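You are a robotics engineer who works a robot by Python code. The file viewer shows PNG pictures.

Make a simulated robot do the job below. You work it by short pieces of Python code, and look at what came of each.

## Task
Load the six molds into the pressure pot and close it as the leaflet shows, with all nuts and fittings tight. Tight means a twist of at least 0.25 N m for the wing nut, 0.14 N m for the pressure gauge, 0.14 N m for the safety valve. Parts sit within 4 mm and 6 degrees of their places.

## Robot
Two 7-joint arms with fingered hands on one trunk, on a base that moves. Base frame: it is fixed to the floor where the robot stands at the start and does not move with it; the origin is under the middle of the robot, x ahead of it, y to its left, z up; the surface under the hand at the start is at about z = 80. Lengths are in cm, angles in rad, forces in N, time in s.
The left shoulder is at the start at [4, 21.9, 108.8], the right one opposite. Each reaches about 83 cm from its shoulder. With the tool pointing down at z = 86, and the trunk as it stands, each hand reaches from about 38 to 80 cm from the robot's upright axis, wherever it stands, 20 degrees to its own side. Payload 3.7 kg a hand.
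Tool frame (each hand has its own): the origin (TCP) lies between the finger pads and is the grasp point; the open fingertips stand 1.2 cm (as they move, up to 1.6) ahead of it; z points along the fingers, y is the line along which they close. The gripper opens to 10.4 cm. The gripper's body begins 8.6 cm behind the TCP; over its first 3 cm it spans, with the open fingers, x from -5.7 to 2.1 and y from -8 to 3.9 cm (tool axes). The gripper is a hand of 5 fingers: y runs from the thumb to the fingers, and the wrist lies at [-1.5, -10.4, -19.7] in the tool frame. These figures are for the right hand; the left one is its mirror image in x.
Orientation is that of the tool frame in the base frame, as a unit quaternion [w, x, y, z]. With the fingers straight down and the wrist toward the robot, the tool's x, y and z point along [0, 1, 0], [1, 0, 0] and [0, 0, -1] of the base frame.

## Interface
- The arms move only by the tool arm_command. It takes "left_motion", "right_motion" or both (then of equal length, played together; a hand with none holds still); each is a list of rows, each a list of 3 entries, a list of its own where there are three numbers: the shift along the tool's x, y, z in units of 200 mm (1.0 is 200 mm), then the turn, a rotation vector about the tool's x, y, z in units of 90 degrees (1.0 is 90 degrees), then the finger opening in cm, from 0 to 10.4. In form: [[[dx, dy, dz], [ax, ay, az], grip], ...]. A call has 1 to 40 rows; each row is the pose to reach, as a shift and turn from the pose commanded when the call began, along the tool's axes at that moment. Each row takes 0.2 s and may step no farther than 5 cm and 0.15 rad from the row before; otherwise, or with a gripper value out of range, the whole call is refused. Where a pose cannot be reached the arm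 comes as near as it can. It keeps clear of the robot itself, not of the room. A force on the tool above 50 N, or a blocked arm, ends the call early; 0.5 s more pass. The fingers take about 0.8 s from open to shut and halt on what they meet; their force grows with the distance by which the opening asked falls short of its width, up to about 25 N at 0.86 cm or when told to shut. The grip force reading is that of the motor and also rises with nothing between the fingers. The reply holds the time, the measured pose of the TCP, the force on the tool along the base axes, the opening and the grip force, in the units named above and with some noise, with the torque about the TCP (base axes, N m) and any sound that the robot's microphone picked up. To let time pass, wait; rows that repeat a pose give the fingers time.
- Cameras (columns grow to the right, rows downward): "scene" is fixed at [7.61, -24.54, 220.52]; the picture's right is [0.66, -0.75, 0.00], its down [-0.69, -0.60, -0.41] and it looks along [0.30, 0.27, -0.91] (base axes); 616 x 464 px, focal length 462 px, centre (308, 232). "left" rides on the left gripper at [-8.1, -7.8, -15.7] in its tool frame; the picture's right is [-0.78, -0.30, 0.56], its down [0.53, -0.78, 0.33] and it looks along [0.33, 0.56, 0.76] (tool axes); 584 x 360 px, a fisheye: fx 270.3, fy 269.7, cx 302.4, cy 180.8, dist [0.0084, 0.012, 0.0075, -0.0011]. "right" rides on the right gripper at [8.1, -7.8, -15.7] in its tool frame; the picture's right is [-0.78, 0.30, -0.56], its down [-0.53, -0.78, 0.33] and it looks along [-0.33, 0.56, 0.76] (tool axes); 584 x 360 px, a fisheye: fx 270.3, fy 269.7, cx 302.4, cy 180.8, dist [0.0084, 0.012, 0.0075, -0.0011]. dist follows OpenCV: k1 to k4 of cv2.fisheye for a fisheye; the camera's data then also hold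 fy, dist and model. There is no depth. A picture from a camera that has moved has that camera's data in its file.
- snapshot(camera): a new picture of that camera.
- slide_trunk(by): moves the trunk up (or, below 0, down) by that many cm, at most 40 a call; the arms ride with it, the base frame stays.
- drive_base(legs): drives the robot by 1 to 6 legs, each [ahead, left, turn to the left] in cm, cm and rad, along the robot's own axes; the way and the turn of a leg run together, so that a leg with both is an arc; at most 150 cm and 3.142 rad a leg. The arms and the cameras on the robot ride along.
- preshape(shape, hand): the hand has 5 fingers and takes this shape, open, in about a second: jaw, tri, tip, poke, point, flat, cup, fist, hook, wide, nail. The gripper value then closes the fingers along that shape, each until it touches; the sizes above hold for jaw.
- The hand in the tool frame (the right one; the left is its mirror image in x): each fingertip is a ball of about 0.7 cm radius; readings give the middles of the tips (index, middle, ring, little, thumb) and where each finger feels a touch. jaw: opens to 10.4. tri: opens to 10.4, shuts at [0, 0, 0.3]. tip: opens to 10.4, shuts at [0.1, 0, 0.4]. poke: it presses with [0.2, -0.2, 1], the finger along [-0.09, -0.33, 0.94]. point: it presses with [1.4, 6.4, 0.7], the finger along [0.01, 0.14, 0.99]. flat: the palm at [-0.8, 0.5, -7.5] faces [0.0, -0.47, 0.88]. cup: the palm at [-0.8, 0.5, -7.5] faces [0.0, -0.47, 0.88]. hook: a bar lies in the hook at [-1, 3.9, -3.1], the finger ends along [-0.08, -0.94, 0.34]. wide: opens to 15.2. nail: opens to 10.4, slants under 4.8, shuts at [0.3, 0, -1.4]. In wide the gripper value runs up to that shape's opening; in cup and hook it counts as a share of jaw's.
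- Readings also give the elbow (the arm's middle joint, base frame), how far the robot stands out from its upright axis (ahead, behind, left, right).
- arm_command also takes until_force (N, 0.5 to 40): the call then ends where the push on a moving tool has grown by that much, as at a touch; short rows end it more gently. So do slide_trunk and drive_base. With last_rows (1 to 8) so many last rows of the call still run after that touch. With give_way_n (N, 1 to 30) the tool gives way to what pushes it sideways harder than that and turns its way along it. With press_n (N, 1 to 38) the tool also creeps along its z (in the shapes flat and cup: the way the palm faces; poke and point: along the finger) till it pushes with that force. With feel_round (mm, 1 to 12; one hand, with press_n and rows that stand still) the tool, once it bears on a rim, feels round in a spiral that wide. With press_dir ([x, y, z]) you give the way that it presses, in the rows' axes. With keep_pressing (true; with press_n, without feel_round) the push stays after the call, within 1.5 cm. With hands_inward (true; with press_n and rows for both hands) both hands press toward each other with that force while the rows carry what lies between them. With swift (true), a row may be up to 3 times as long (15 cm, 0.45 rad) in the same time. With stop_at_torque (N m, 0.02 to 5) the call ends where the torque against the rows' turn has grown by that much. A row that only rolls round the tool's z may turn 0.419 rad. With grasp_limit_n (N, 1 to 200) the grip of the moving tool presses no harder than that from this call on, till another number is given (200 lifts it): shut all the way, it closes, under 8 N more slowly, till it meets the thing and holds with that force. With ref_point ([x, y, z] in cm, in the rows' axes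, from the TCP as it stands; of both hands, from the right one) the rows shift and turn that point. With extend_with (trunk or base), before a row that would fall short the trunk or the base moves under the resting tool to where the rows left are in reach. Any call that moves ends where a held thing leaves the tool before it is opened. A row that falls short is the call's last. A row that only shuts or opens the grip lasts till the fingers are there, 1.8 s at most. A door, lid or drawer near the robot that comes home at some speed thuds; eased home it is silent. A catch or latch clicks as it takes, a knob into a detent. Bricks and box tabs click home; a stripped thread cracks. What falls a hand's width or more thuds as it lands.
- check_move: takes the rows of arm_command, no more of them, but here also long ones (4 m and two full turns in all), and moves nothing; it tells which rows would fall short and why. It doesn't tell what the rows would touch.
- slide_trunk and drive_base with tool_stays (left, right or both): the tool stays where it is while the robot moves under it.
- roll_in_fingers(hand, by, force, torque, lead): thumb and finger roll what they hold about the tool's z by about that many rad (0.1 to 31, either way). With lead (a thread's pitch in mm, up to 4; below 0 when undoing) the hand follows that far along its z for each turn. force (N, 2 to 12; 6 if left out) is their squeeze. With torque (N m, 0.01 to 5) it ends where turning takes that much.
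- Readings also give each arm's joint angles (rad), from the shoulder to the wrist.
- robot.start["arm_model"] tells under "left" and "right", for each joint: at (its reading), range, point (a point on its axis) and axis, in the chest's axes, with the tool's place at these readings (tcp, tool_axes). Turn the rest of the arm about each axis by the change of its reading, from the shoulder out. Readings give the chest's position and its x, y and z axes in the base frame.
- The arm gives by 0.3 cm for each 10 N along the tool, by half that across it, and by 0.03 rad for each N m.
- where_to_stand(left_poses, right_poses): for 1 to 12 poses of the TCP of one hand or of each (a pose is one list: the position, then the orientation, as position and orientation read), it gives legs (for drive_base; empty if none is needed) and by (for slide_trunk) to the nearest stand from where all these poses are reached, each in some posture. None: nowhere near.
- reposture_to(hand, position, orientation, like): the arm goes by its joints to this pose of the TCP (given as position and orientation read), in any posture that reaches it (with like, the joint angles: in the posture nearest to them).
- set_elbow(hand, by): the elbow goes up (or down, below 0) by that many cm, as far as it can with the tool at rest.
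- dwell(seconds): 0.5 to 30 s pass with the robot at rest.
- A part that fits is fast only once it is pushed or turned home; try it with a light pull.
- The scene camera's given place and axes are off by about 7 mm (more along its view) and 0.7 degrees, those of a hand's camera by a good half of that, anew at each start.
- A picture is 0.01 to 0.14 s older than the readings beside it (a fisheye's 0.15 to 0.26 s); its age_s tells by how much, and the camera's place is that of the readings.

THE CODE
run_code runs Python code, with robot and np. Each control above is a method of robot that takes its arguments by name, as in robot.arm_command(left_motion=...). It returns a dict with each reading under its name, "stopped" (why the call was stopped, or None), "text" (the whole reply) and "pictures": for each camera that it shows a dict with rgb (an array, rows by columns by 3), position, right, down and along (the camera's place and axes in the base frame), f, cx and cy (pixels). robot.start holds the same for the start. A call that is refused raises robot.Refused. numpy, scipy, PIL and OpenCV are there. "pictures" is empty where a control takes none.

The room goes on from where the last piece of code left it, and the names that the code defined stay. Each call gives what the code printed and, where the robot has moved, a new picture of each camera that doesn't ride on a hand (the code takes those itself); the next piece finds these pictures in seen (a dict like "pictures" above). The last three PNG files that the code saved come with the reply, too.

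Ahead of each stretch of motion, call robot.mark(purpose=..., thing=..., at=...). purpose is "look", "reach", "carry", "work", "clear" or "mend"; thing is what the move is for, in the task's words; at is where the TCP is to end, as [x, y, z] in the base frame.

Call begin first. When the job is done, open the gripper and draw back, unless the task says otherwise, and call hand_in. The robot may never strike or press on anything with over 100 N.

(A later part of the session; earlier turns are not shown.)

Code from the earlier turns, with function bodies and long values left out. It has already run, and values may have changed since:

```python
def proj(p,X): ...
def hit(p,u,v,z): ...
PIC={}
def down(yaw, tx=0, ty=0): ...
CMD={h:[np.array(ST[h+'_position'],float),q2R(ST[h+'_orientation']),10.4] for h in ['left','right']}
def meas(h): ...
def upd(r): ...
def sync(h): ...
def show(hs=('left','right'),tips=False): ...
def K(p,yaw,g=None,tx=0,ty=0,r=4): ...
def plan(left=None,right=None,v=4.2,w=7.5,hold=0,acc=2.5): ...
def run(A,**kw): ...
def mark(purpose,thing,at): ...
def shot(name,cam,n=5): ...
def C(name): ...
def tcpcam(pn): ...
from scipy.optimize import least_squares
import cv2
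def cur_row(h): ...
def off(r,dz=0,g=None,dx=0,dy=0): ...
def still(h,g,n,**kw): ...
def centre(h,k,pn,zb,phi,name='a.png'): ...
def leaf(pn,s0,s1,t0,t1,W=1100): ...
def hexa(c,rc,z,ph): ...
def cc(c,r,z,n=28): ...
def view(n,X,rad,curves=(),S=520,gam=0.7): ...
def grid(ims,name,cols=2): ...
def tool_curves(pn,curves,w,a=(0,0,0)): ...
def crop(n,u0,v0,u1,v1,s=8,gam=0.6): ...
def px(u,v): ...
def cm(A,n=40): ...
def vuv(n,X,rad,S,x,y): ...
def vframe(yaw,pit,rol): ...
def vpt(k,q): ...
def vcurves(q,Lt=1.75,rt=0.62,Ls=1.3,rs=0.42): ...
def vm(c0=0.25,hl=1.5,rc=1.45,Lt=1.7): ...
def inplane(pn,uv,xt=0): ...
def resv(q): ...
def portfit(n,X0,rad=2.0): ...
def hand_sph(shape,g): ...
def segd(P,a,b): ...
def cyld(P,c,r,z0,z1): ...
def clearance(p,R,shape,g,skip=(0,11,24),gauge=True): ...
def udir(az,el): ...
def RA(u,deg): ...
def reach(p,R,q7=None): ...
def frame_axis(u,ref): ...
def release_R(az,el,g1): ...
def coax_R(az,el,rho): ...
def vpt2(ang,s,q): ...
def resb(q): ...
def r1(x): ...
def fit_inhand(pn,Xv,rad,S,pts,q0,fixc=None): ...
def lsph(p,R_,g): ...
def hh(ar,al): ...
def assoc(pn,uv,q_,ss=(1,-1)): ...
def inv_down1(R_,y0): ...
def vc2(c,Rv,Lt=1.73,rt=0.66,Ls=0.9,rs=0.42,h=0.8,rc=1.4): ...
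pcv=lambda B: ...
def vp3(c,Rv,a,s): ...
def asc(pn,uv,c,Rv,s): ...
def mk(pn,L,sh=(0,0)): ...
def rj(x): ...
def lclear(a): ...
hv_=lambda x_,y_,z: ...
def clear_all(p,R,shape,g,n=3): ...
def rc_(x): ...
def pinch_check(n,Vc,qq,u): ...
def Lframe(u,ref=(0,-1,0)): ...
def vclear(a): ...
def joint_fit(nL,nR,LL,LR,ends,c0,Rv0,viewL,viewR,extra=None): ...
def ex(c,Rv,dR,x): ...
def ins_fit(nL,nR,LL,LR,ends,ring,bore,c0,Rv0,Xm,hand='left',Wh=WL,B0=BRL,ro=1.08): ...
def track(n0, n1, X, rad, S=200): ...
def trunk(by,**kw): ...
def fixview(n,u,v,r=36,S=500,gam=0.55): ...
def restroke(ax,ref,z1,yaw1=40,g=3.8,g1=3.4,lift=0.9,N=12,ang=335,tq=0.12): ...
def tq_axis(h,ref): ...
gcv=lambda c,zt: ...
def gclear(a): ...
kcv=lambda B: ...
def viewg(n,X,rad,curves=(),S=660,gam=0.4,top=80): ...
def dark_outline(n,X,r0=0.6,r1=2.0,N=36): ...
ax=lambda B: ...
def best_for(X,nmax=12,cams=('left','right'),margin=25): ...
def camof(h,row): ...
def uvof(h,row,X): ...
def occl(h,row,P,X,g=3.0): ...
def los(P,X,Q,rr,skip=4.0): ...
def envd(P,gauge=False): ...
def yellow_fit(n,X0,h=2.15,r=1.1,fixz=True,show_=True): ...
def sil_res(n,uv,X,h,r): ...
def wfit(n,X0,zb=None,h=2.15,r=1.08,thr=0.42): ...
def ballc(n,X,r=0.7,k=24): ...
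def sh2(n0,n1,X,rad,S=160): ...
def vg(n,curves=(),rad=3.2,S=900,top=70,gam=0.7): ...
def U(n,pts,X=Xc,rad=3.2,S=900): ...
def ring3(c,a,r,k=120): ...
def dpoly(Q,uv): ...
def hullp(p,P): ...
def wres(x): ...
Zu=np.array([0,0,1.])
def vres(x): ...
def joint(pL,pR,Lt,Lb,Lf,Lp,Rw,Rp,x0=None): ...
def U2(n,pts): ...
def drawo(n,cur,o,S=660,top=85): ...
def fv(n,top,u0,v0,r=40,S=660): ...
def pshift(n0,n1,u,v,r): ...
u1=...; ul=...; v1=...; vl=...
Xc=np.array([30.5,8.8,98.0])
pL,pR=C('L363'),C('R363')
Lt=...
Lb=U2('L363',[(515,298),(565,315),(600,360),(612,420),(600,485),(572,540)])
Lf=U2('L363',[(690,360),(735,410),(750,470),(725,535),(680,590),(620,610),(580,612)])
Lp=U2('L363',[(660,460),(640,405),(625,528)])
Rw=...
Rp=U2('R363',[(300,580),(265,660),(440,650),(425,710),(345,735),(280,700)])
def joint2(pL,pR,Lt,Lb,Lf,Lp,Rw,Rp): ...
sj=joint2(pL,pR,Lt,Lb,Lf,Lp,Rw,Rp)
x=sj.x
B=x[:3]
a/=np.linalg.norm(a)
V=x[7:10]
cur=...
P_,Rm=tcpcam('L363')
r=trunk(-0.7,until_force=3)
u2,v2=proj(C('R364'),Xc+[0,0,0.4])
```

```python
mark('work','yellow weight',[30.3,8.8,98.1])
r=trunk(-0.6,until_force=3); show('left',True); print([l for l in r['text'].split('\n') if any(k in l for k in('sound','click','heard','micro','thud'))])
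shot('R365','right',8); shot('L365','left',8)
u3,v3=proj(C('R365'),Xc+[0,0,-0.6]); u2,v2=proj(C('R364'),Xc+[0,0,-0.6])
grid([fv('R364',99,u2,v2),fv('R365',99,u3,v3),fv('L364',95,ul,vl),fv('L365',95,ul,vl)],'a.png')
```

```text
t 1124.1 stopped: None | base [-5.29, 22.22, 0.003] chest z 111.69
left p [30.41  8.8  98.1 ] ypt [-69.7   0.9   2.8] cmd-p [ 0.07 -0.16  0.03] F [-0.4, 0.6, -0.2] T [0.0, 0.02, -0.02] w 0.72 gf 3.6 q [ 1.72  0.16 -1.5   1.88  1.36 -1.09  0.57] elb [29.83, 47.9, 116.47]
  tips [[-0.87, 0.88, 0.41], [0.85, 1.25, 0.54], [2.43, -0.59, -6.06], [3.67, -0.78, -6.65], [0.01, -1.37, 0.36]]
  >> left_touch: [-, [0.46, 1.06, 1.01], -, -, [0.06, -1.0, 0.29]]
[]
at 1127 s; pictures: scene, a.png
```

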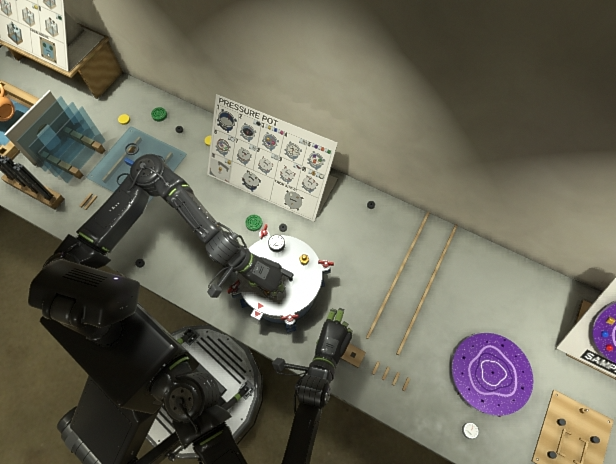

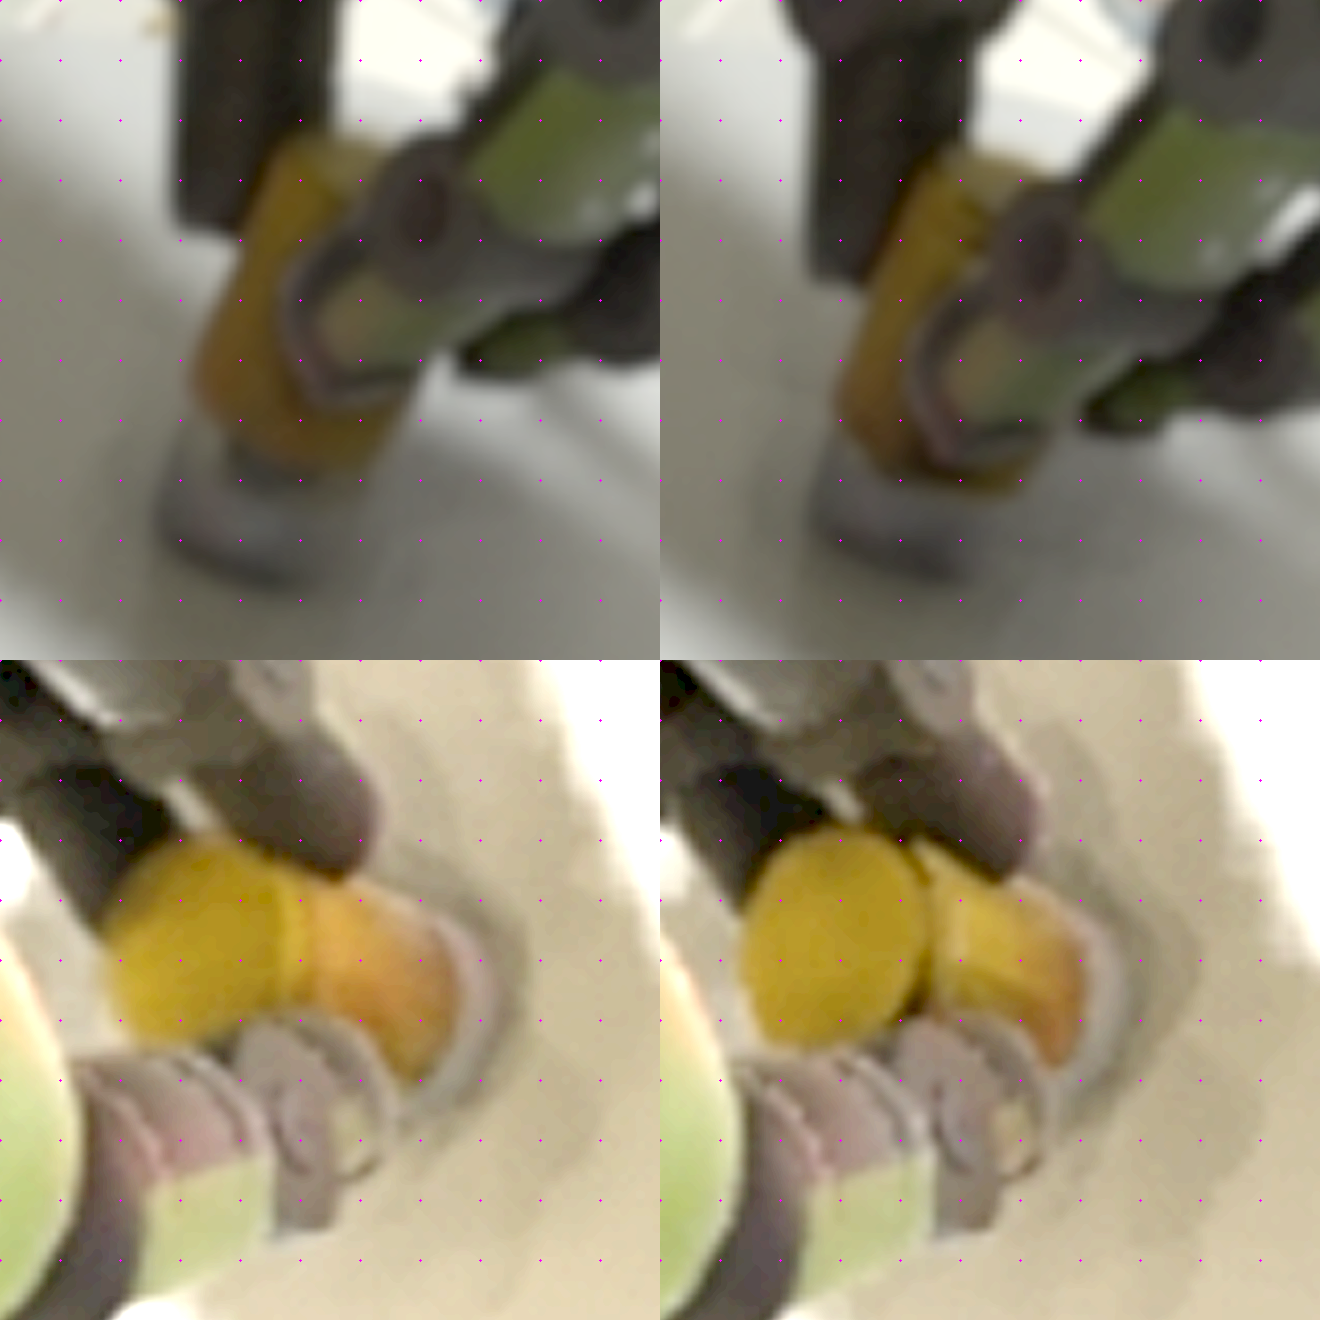

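```python
show('left',True); show('right')
Xc=np.array([30.5,8.8,97.0])
shot('R366','right',10); shot('L366','left',10)
grid([viewg('R366',Xc,3.0,S=660,gam=0.6,top=90),viewg('L366',Xc,3.0,S=660,gam=0.8,top=92)],'a.png')
```

```text
t 1124.1 stopped: None | base [-5.29, 22.22, 0.003] chest z 111.69
left p [30.41  8.8  98.1 ] ypt [-69.7   0.9   2.8] cmd-p [ 0.07 -0.16  0.03] F [-0.4, 0.6, -0.2] T [0.0, 0.02, -0.02] w 0.72 gf 3.6 q [ 1.72  0.16 -1.5   1.88  1.36 -1.09  0.57] elb [29.83, 47.9, 116.47]
  tips [[-0.87, 0.88, 0.41], [0.85, 1.25, 0.54], [2.43, -0.59, -6.06], [3.67, -0.78, -6.65], [0.01, -1.37, 0.36]]
  >> left_touch: [-, [0.46, 1.06, 1.01], -, -, [0.06, -1.0, 0.29]]
t 1124.1 stopped: None | base [-5.29, 22.22, 0.003] chest z 111.69
right p [ 35.03 -10.93  95.36] ypt [ 19.8 -30.2   0.1] cmd-p [-0.03  0.13  0.09] F [0.1, -0.4, -0.6] T [0.01, -0.01, 0.03] w 5.64 gf 0.1 q [ 1.9   1.92 -2.    2.34 -1.99  0.4  -2.87] elb [-9.63, -29.61, 107.88]
  >> left_touch: [-, [0.46, 1.06, 1.01], -, -, [0.06, -1.0, 0.29]]
at 1127 s; pictures: a.png
```

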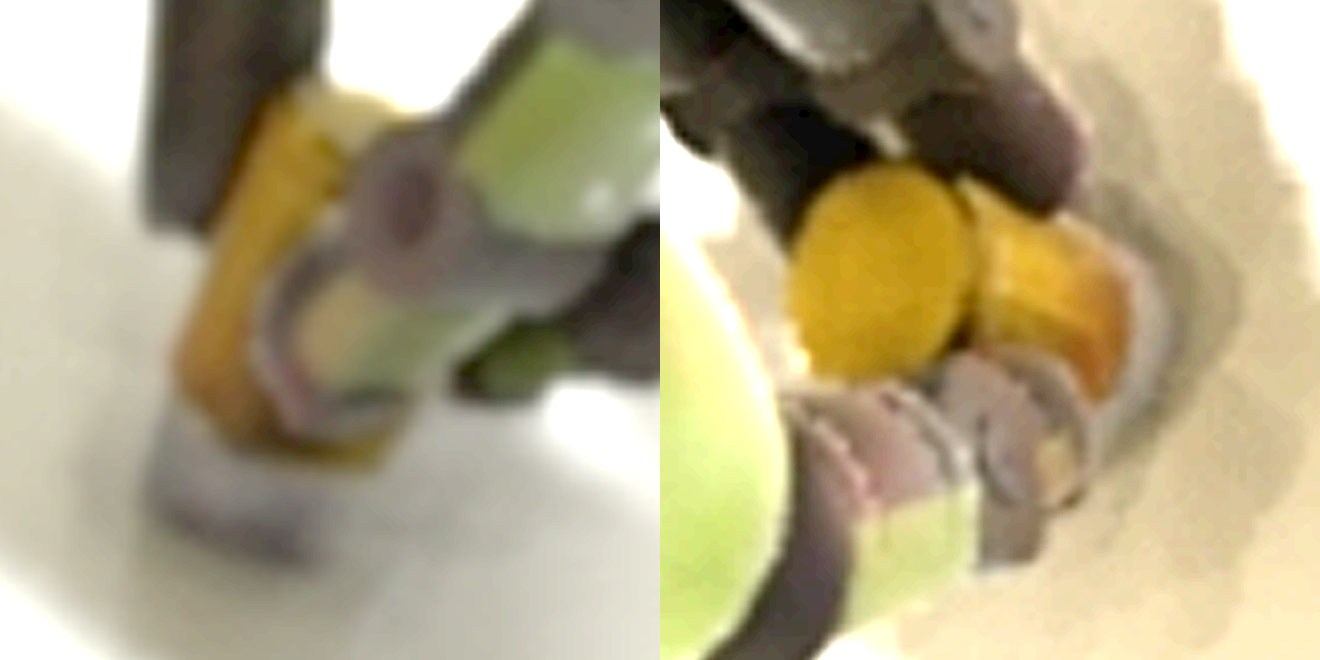

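```python
sync('left'); CMD['left'][2]=0.8
mark('clear','yellow weight',[30.4,8.8,101.2])
Rm=meas('left')[1]; up_=Rm.T@np.array([0,0,1.])
rows=[[[0,0,0],[0,0,0],1.6],[[0,0,0],[0,0,0],2.6],[[0,0,0],[0,0,0],3.4]]+[[(up_*h/20).tolist(),[0,0,0],3.4] for h in (0.4,1.3,2.4,3.0,3.1)]
r=upd(robot.arm_command(left_motion=rows)); sync('left'); CMD['left'][2]=3.4; show('left',True)
print([l for l in r['text'].split('\n') if any(k in l for k in('sound','click','heard','micro','thud'))])
shot('R367','right',10); shot('L367','left',10)
grid([viewg('R367',Xc,3.0,S=660,gam=0.6,top=90),viewg('L367',Xc,3.0,S=660,gam=0.8,top=92)],'a.png')
```

```text
t 1130.1 stopped: None | base [-5.29, 22.22, 0.003] chest z 111.7
left p [ 30.43   8.78 101.02] ypt [-69.7   0.9   2.8] cmd-p [0. 0. 0.] F [-0.5, -0.8, 0.1] T [0.02, -0.01, 0.01] w 3.26 gf 0.0 q [ 1.76  0.16 -1.44  1.85  1.44 -1.14  0.55] elb [29.63, 47.68, 117.63]
  tips [[-0.91, 2.4, 0.42], [0.88, 2.41, 0.5], [2.48, -0.7, -5.5], [3.54, -0.78, -6.21], [0.01, -2.46, 0.23]]
  >> left joints allow a turn about the tool's z of: [2.094, -1.92]
[]
at 1130 s; pictures: scene, a.png
```

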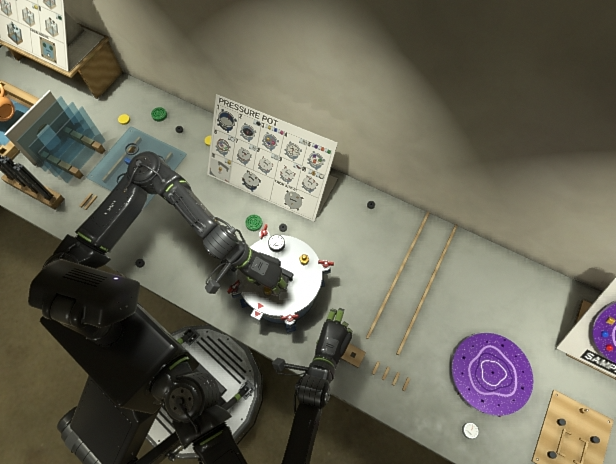

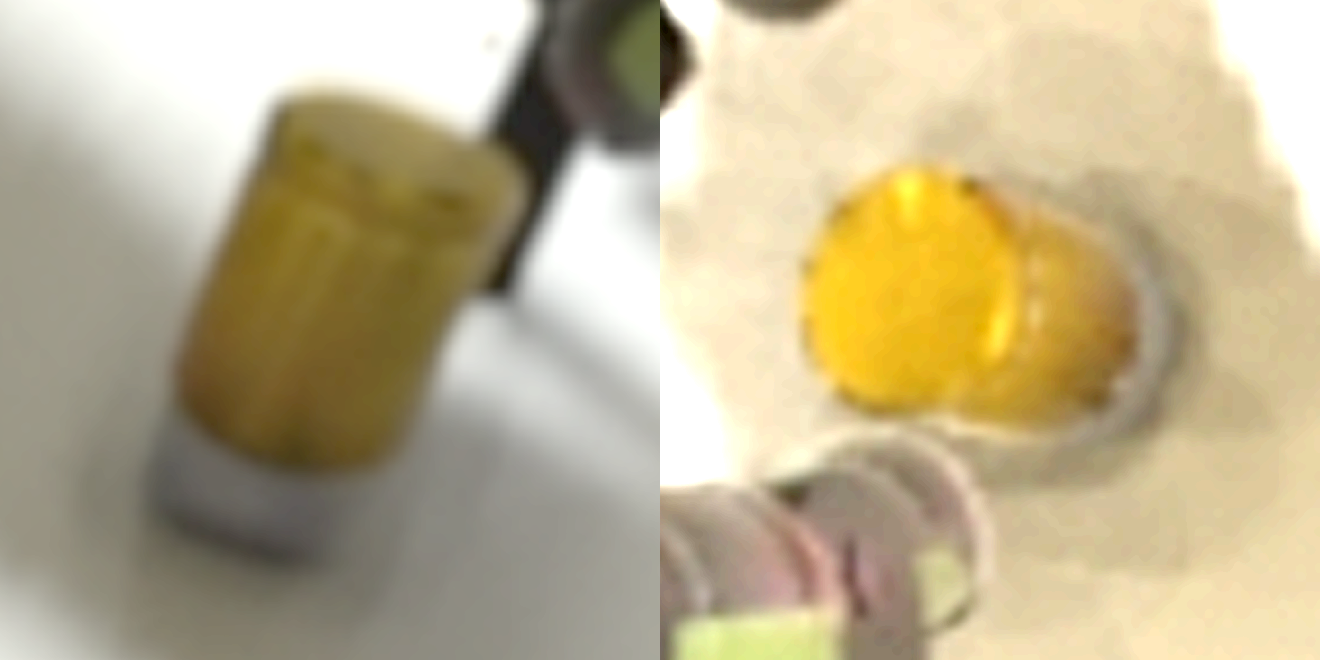

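```python
def U3(n,pts): return np.array([vuv(n,Xc,3.0,660,x,y) for x,y in pts])
pL,pR=C('L367'),C('R367')
Lt=U3('L367',[(262,165),(200,183),(158,232),(145,295),(158,365),(200,410),(255,413),(325,370),(360,295),(348,222),(310,178)])
Lb=U3('L367',[(400,208),(450,245),(477,310),(465,370),(425,413),(360,430)])
Rw=U3('R367',[(275,105),(225,240),(178,385),(205,432),(280,468),(350,472),(400,445),(450,330),(525,195),(490,140),(400,100),(325,90)])
def f(x):
    B=x[:3]; a=np.r_[x[3:5],1]; a/=np.linalg.norm(a); r=x[5]; T_=B+x[6]*a; P=np.r_[ring3(B,a,r),ring3(T_,a,r)]
    return np.r_[dpoly(proj(pL,ring3(T_,a,r)),Lt),dpoly(hullp(pL,P),Lb),dpoly(hullp(pR,P),Rw+x[7:9]),(x[6]-2.2)*6,x[7:9]*0.3]
s=least_squares(f,[30.5,8.8,96.0,0,0,1.05,2.2,0,0]); print(s.x.round(3),'tilt',np.degrees(np.hypot(*s.x[3:5])).round(1),s.fun.std().round(2))
cl,cr=cur_row('left'),cur_row('right'); print(cl,cr)
A=plan(left=[K([30.4,9.5,106],-69,4.5,r=3),K([30,38,107],-30,7.0)],right=[K([34,-17,103],12,6.5,-22,0,r=4),K([32,-25,106],0,7.0,-10,0)],v=3.6,acc=3)
print(len(A['left']),cm(A)[:400])
for a,b in zip(A['left'],A['right']): print(a.round(1),lclear(a),clear_all(b[:3],down(*b[3:6]),'tri',b[6],1))
```

```text
[30.37  8.67 96.36 -0.02  0.01  1.05  2.35  0.15 -0.36] tilt 1.4 0.51
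[ 30.43   8.78 101.02 -69.72   0.89   2.84   3.4 ] [ 35.   -10.8   95.45  20.   -30.    -0.     5.6 ]
13 every row is in reach
left fingertips at the last pose, as now bent (base frame): [[31.7, 35.9, 106.6], [32.6, 37.5, 106.6], [30.7, 40.4, 112.5], [31.2, 41.4, 113.2], [27.9, 39.2, 106.7]]
right fingertips at the last pose, as now bent (base frame): [[35.5, -24.1, 106.1], [35.5, -25.7, 106.1], [30.3, -27.4, 111.2], [30.1, -28.5, 111.8], [28.5, -24.9, 104.9]]
[ 30.4   8.9 101.6 -69.6   0.8   2.5   3.5] 3.0 [(6.4, 'lid', 0)]
[ 30.4   9.1 103.2 -69.4   0.5   1.6   3.9] 4.4 [(7.1, 'lid', 0)]
[ 30.4  10.2 105.6 -68.    0.1   0.3   4.5] 6.2 [(8.5, 'lid', 0)]
[ 30.3  13.4 106.1 -63.7   0.    0.    4.8] 6.2 [(10.2, 'lid', 0)]
[ 30.3  16.7 106.3 -59.2   0.    0.    5.1] 5.9 [(11.9, 'lid', 0)]
[ 30.3  20.  106.4 -54.7   0.    0.    5.4] 6.4 [(13.7, 'lid', 0)]
[ 30.2  23.2 106.5 -50.2   0.    0.    5.7] 7.9 [(15.4, 'NR', 11)]
[ 30.2  26.5 106.6 -45.7   0.    0.    6. ] 9.9 [(17.0, 'NR', 11)]
[ 30.1  29.8 106.7 -41.2   0.    0.    6.3] 11.5 [(18.7, 'NR', 11)]
[ 30.1  33.1 106.8 -36.7   0.    0.    6.6] 13.2 [(20.5, 'NR', 11)]
[ 30.   35.8 106.9 -33.    0.    0.    6.8] 15.1 [(21.9, 'NR', 11)]
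[ 30.   37.5 107.  -30.7   0.    0.    7. ] 16.4 [(22.8, 'NR', 11)]
[ 30.  38. 107. -30.   0.   0.   7.] 16.8 [(23.0, 'NR', 11)]
at 1130 s; pictures: scene
```

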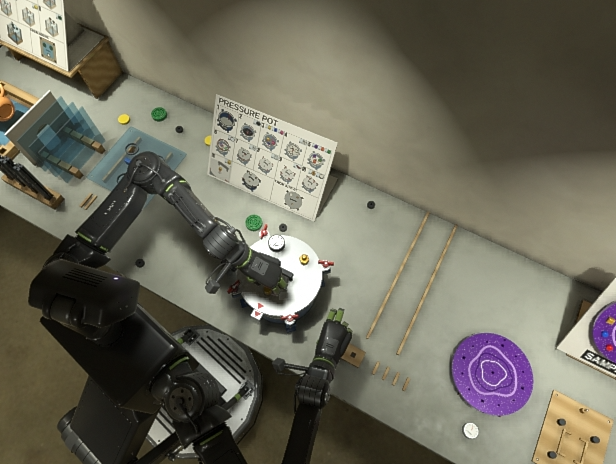

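```python
def side(n,c,z0=94.4,z1=99.2,w=2.0,S=110):
    p=C(n); d=p['position'][:2]-c; d/=np.linalg.norm(d); e=np.array([-d[1],d[0]])
    s=np.arange(-w,w,1/S); z=np.arange(z1,z0,-1/S); gs,gz=np.meshgrid(s,z)
    dep=np.sqrt(np.clip(1.0-gs**2,0,None))
    P=np.dstack([c[0]+gs*e[0]+dep*d[0],c[1]+gs*e[1]+dep*d[1],gz]); uv=proj(p,P)
    im=cv2.remap(p['rgb'],uv[...,0].astype(np.float32),uv[...,1].astype(np.float32),cv2.INTER_CUBIC).astype(float)
    im=(255*np.clip(im/np.percentile(im,92),0,1)**0.7).astype(np.uint8).copy()
    for zz in np.arange(94.5,99.1,0.5): cv2.line(im,(0,int((z1-zz)*S)),(25,int((z1-zz)*S)),(255,0,255),1); cv2.putText(im,'%.1f'%zz,(28,int((z1-zz)*S)+4),cv2.FONT_HERSHEY_SIMPLEX,0.4,(255,0,255),1)
    return im
grid([side(n,np.array([30.45,8.8])) for n in ('R350','R358','R367')],'a.png',3)
```

```text
at 1130 s; pictures: a.png
```

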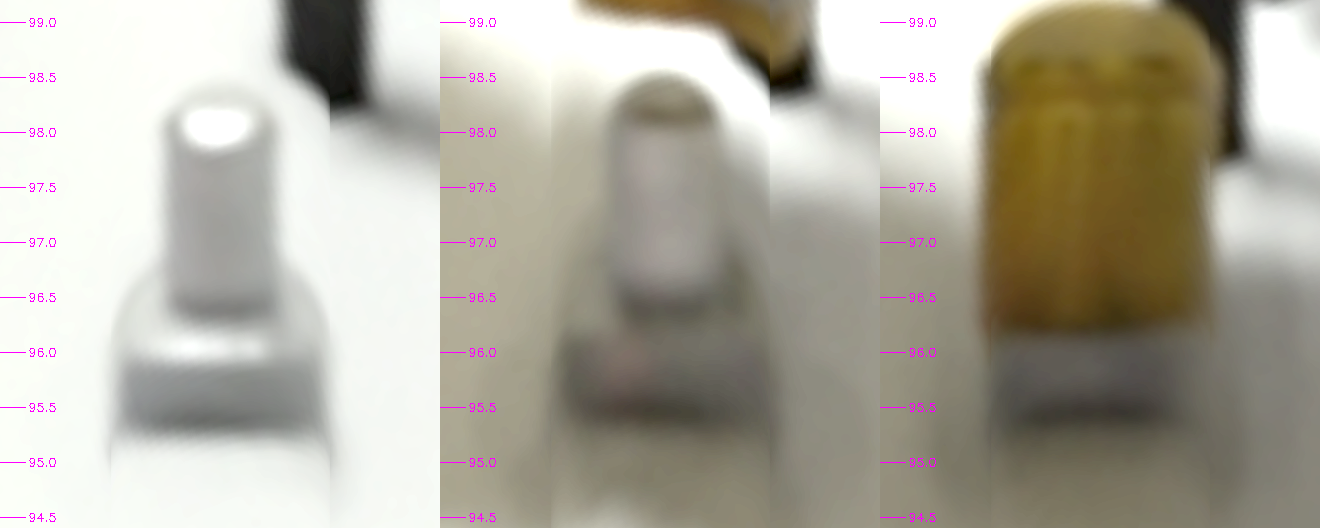

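```python
mark('work','yellow weight',[30.43,8.78,99.4])
Rm=meas('left')[1]; dn=Rm.T@np.array([0,0,-1.])
hs=[(0.1,1.8),(0.4,0.4),(0.7,0),(1.0,0),(1.3,0),(1.55,0),(1.8,0),(2.0,0),(2.2,0),(2.4,0),(2.6,0)]
rows=[[(dn*h/20).tolist(),[0,0,0],float(g)] for h,g in hs]
r=upd(robot.arm_command(left_motion=rows,until_force=11)); sync('left'); CMD['left'][2]=0; show('left',True)
print(r['text'][:260]); print([l for l in r['text'].split('\n') if any(k in l for k in('sound','click','heard','micro','thud'))])
shot('R368','right',8)
grid([side(n,np.array([30.45,8.8]),z1=100.2) for n in ('R367','R368')],'a.png',2)
```

```text
t 1133.2 stopped: stopped in row 11 (left hand): the force on the tool changed by as much as was asked; the commanded pose now lies on the row's line, as far along as the tool got | base [-5.29, 22.22, 0.003] chest z 111.69
left p [30.72  8.51 99.46] ypt [-69.5   0.3   2.8] cmd-p [0. 0. 0.] F [1.3, -0.7, 2.9] T [-0.01, -0.02, 0.02] w 0.0 gf 6.2 q [ 1.73  0.16 -1.47  1.87  1.39 -1.11  0.56] elb [29.87, 48.04, 116.67]
  tips [[-0.76, 0.0, 0.35], [0.9, 0.16, 0.22], [2.41, -0.65, -6.51], [3.62, -0.6, -6.96], [0.0, 0.04, -0.03]]
  >> left joints allow a turn about the tool's z of: [2.094, -1.92]
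  >> heard: snap
  >> stopped in row 11 (left hand): the force on the tool changed by as much as was asked; the commanded pose now lies on the row's line, as far along as the tool got
clock: 1133.2
left_position: [30.72, 8.51, 99.46]
left_orientation: [-0.007, 0.984, 0.178, 0.024]
left_contact_force: [1.3, -0.7, 2.9]
left_wrist_torque: [-0.01, -0.02, 0.02]
left_grip_width: 0.0
left_gripper_force: 6.2
left_shape: tri
left_fingertips: [[-0.76
['heard: snap']
at 1133 s; pictures: scene, a.png
```

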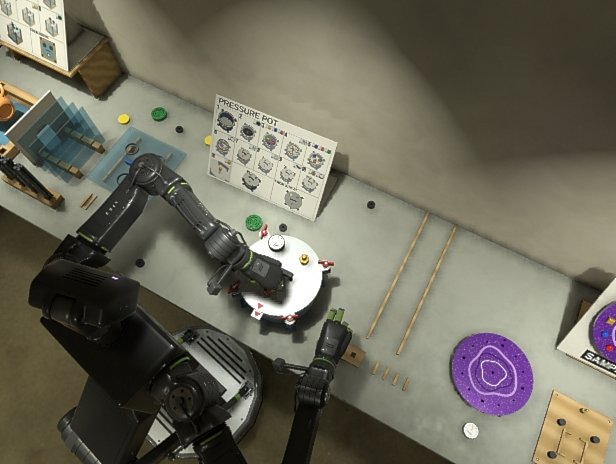

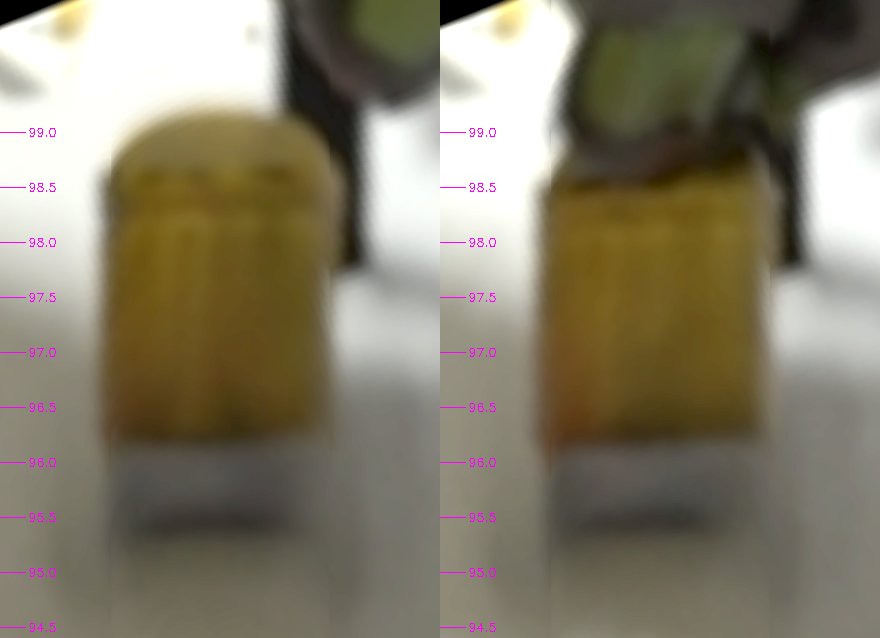

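```python
mark('work','yellow weight',[30.45,8.75,98.2])
Rm=meas('left')[1]
def rel(d,g): return [((Rm.T@np.array(d,float))/20).tolist(),[0,0,0],float(g)]
rows=[rel([-0.05,0.05,0.5],0.8),rel([-0.15,0.15,0.6],2.6),rel([-0.2,0.2,0.4],3.7),rel([-0.22,0.22,-0.2],3.7),rel([-0.22,0.22,-0.8],3.6),rel([-0.22,0.22,-1.15],3.4),rel([-0.22,0.22,-1.2],3.2)]
r=upd(robot.arm_command(left_motion=rows,until_force=5)); sync('left'); CMD['left'][2]=3.2; show('left',True)
shot('L369','left',5)
P_,Rm=tcpcam('L369'); tp=P_+PIC['L369']['tips'][[0,1,4]]@Rm.T
shot('R369','right',5)
grid([viewg('L369',P_+[0,0,-0.5],3.6,[ballc('L369',t) for t in tp],S=660,gam=0.6,top=90),viewg('R369',Xc,3.0,S=660,gam=0.6,top=90)],'a.png')
```

```text
t 1135.2 stopped: None | base [-5.29, 22.22, 0.003] chest z 111.7
left p [30.19  8.82 98.25] ypt [-69.9   0.9   3.1] cmd-p [0. 0. 0.] F [-0.1, -0.2, 0.5] T [0.02, 0.01, 0.02] w 3.19 gf 0.0 q [ 1.71  0.16 -1.48  1.89  1.36 -1.11  0.57] elb [29.53, 48.05, 116.07]
  tips [[-0.94, 2.25, 0.42], [0.9, 2.44, 0.47], [2.5, -0.66, -5.55], [3.56, -0.83, -6.21], [-0.03, -2.37, 0.28]]
  >> left joints allow a turn about the tool's z of: [2.269, -1.92]
at 1135 s; pictures: scene, a.png
```

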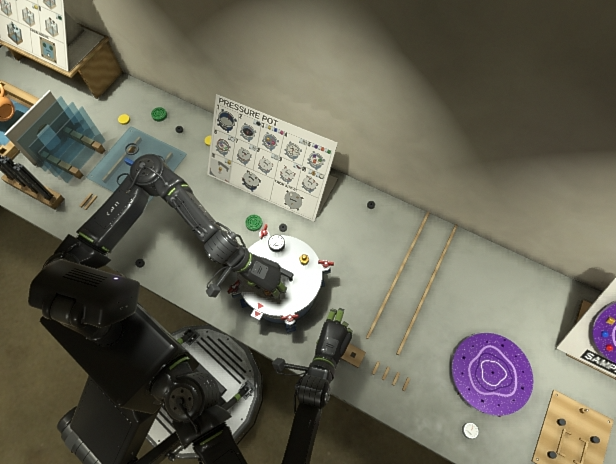

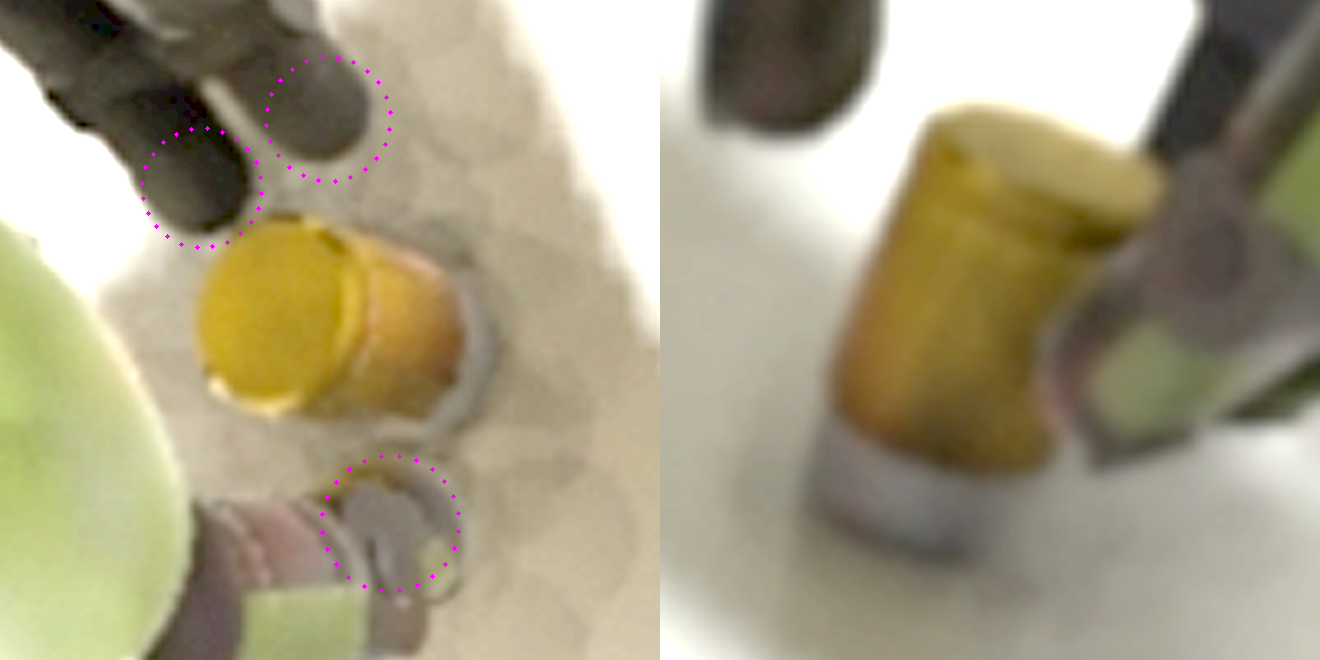

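```python
r=still('left',0,2,grasp_limit_n=5); show('left',True)
Rm=meas('left')[1]
rows=[rel([0,0,h],0) for h in (0.08,0.16,0.24,0.32,0.4,0.48,0.48,0.48)]
r=upd(robot.arm_command(left_motion=rows,until_force=2.0)); sync('left'); CMD['left'][2]=0; show('left',True)
shot('R370','right',8)
grid([side(n,np.array([30.45,8.8]),z1=100.2) for n in ('R369','R370')],'a.png',2)
```

```text
t 1136.9 stopped: None | base [-5.29, 22.22, 0.003] chest z 111.7
left p [30.22  8.82 98.21] ypt [-69.9   1.    2.9] cmd-p [0. 0. 0.] F [0.2, -2.7, 0.6] T [-0.01, -0.01, -0.02] w 1.35 gf 4.9 q [ 1.71  0.16 -1.48  1.89  1.36 -1.11  0.57] elb [30.01, 48.05, 115.96]
  tips [[-0.9, 1.2, 0.44], [0.77, 1.59, 0.46], [2.43, -0.65, -6.23], [3.61, -0.65, -6.73], [0.0, -1.49, 0.24]]
  >> left_mean force: [0.26, -1.49, 0.1]
  >> left_touch: [[-0.45, 0.97, 0.45], [0.55, 1.2, 0.31], -, -, [0.06, -0.93, 0.27]]
  >> right_mean force: [0.04, -0.22, -0.04]
  >> left joints allow a turn about the tool's z of: [2.269, -1.92]
t 1138.3 stopped: stopped in row 4 (left hand): the force on the tool changed by as much as was asked; the commanded pose now lies on the row's line, as far along as the tool got | base [-5.29, 22.22, 0.003] chest z 111.7
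left p [30.2   8.83 98.23] ypt [-69.9   1.    2.9] cmd-p [0. 0. 0.] F [0.5, -1.7, 0.6] T [0.0, -0.01, 0.01] w 1.34 gf 4.7 q [ 1.71  0.16 -1.48  1.89  1.36 -1.11  0.57] elb [29.81, 48.11, 116.22]
  tips [[-0.9, 1.2, 0.44], [0.77, 1.59, 0.46], [2.57, -0.57, -6.34], [3.63, -0.58, -6.88], [0.0, -1.49, 0.24]]
  >> left_touch: [[-0.5, 1.04, 0.37], [0.61, 1.22, 0.43], -, -, [0.19, -0.88, 0.3]]
  >> left joints allow a turn about the tool's z of: [2.269, -1.92]
  >> stopped in row 4 (left hand): the force on the tool changed by as much as was asked; the commanded pose now lies on the row's line, as far along as the tool got
at 1138 s; pictures: scene, a.png
```

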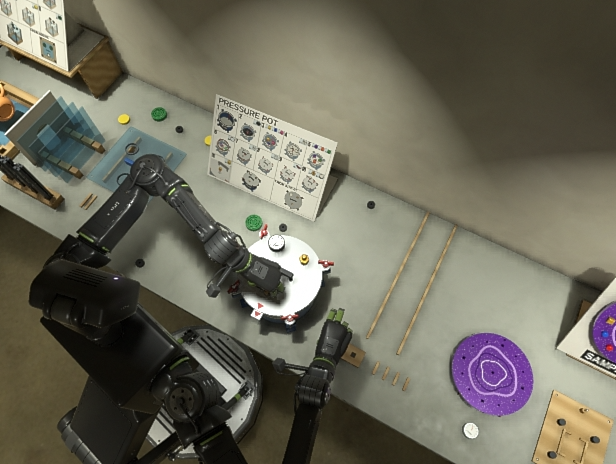

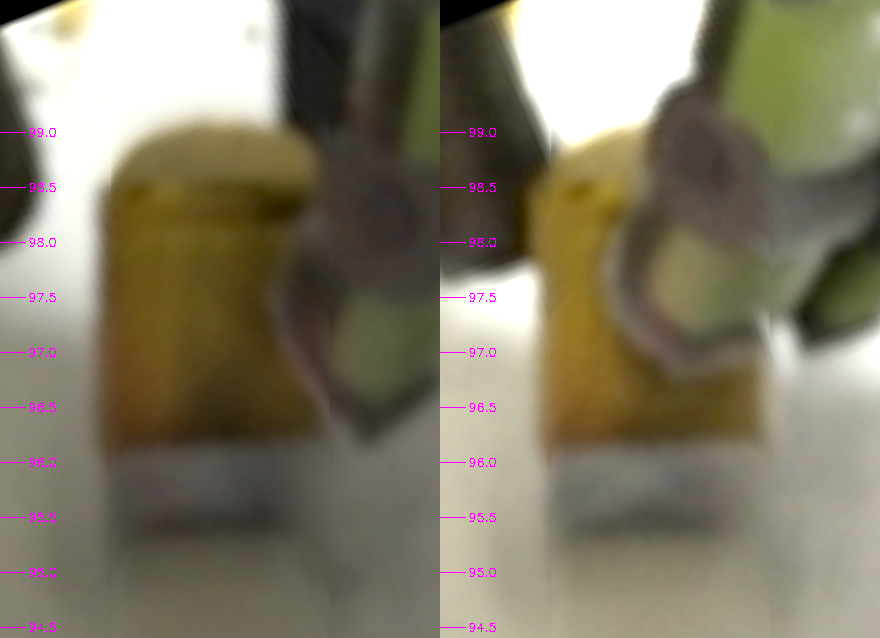

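```python
sync('left'); CMD['left'][2]=3.6; cl=cur_row('left'); cr=cur_row('right')
A=plan(left=[K([cl[0],cl[1]+0.1,105.5],-69.5,3.8,0.5,1.5,r=2.5),K([30,38,107],-30,8.0)],right=[K([34,-17,103],12,6.5,-22,0,r=4),K([32,-25,106],0,8.0,-10,0)],v=3.4,acc=3)
A={'left':np.r_[[off(cl,0,2.4),off(cl,0,3.5)],A['left']],'right':np.r_[[cr,cr],A['right']]}
t=cm(A); print(t[:80]); print(A['left'][:7].round(2))
if 'every row' in t:
    mark('clear','yellow weight',[30,38,107])
    r=run(A); show('left'); show('right')
    shot('L371','left',8); shot('R371','right',8); shot('S371','scene',9)
    XP=np.array([36.5,9.9,95.])
    grid([view('S371',XP,17,S=660),view('S371',np.array([57,36,92.]),28,S=660)],'a.png')
    grid([cv2.resize(C('L371')['rgb'],None,fx=1.5,fy=1.5),cv2.resize(C('R371')['rgb'],None,fx=1.5,fy=1.5)],'b.png',1)
```

```text
every row is in reach
left fingertips at the last pose, as now bent (base frame)
[[ 30.2    8.83  98.23 -69.94   1.01   2.86   2.4 ]
 [ 30.2    8.83  98.23 -69.94   1.01   2.86   3.5 ]
 [ 30.2    8.84  98.77 -69.91   0.97   2.76   3.61]
 [ 30.2    8.86 100.39 -69.81   0.86   2.45   3.66]
 [ 30.2    8.9  103.08 -69.65   0.67   1.95   3.73]
 [ 30.19  10.53 105.55 -67.33   0.47   1.42   4.03]
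 [ 30.17  13.76 105.75 -62.94   0.42   1.25   4.5 ]]
t 1143.3 stopped: None | base [-5.29, 22.22, 0.003] chest z 111.71
left p [ 29.95  38.04 107.09] ypt [-30.3  -0.4  -0.2] cmd-p [ 0.05 -0.04 -0.09] F [0.4, 0.9, 0.3] T [0.03, 0.0, 0.05] w 7.88 gf 0.1 q [ 1.88  1.07 -1.26  2.34  1.62 -1.41  0.81] elb [14.33, 71.54, 117.61]
  >> left joints allow a turn about the tool's z of: [3.665, -2.793]
  >> right joints allow a turn about the tool's z of: [1.222, 0.0]
t 1143.3 stopped: None | base [-5.29, 22.22, 0.003] chest z 111.71
right p [ 31.94 -25.03 105.88] ypt [ -0.3 -10.1  -0.1] cmd-p [0.06 0.03 0.12] F [-1.4, 0.5, 0.3] T [0.04, -0.03, 0.03] w 8.13 gf 0.1 q [ 1.9   1.84 -1.4   2.04 -1.6   1.24 -2.92] elb [-7.44, -30.28, 109.84]
  >> left joints allow a turn about the tool's z of: [3.665, -2.793]
  >> right joints allow a turn about the tool's z of: [1.222, 0.0]
at 1143 s; pictures: scene, a.png, b.png
```

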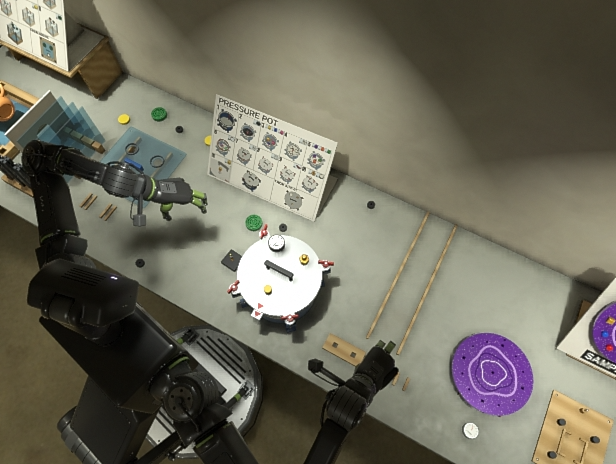

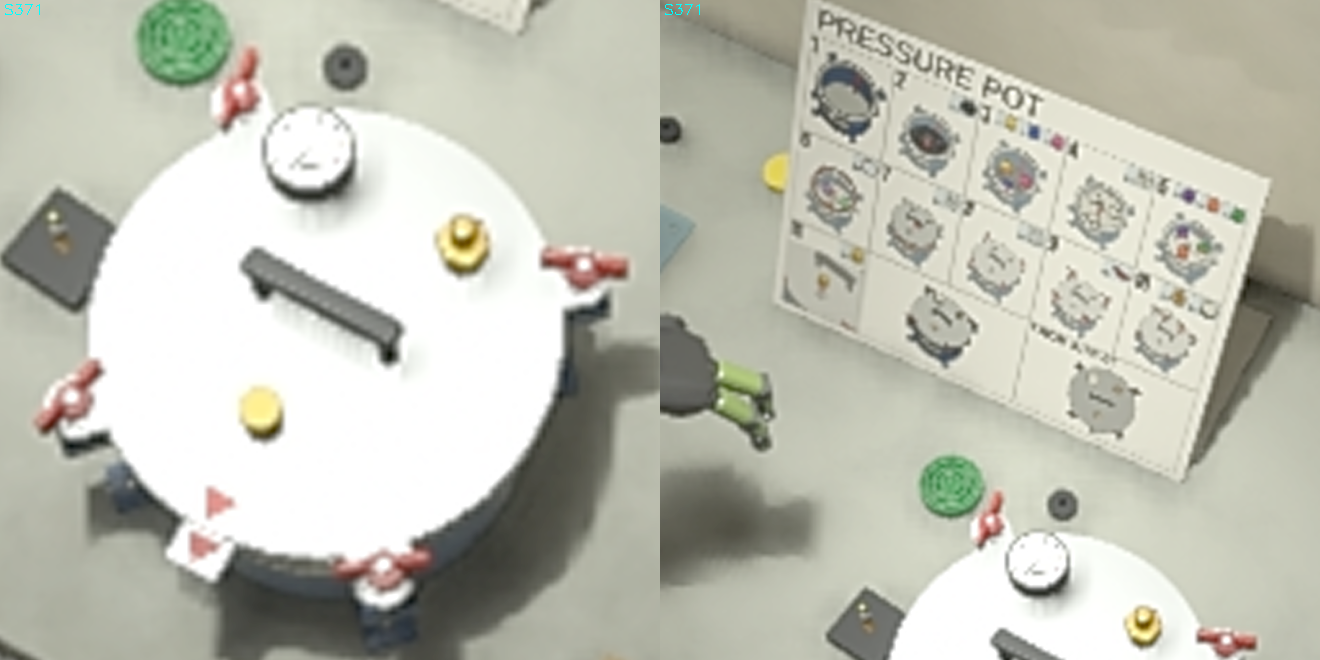

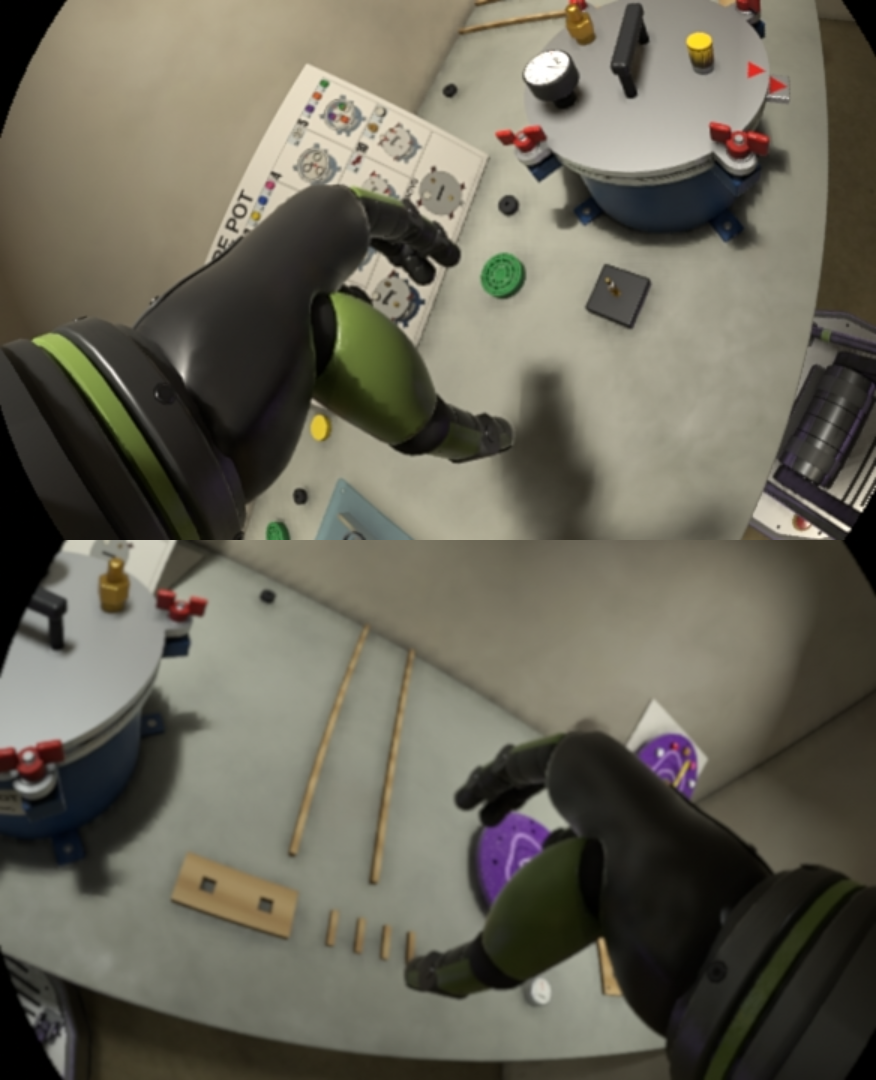

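```python
s0=robot.start['pictures']['scene']['rgb']; s1=PIC['S371']['rgb']
grid([cv2.resize(np.ascontiguousarray(s0[:, :]).astype(np.uint8),None,fx=1.6,fy=1.6,interpolation=cv2.INTER_CUBIC),cv2.resize(np.clip(s1,0,255).astype(np.uint8),None,fx=1.6,fy=1.6,interpolation=cv2.INTER_CUBIC)],'a.png',1)
XA=hit(C('S371'),*vuv('S371',np.array([57,36,92.]),28,660,1103-660,400),85.0)
bf=best_for(XA,6); print(XA,bf)
grid([view(b[1],XA,6.5,S=440) for b in bf[:5]]+[view('S371',XP,17,S=440)],'b.png',3)
```

```text
[61.04 27.01 85.  ] [(28.6, 'L157', 533, 324), (29.1, 'L160_1b', 538, 331), (29.1, 'L160_2b', 534, 333), (29.2, 'L159', 537, 331), (29.2, 'L160_0b', 535, 330), (29.3, 'L156', 549, 217)]
at 1143 s; pictures: a.png, b.png
```

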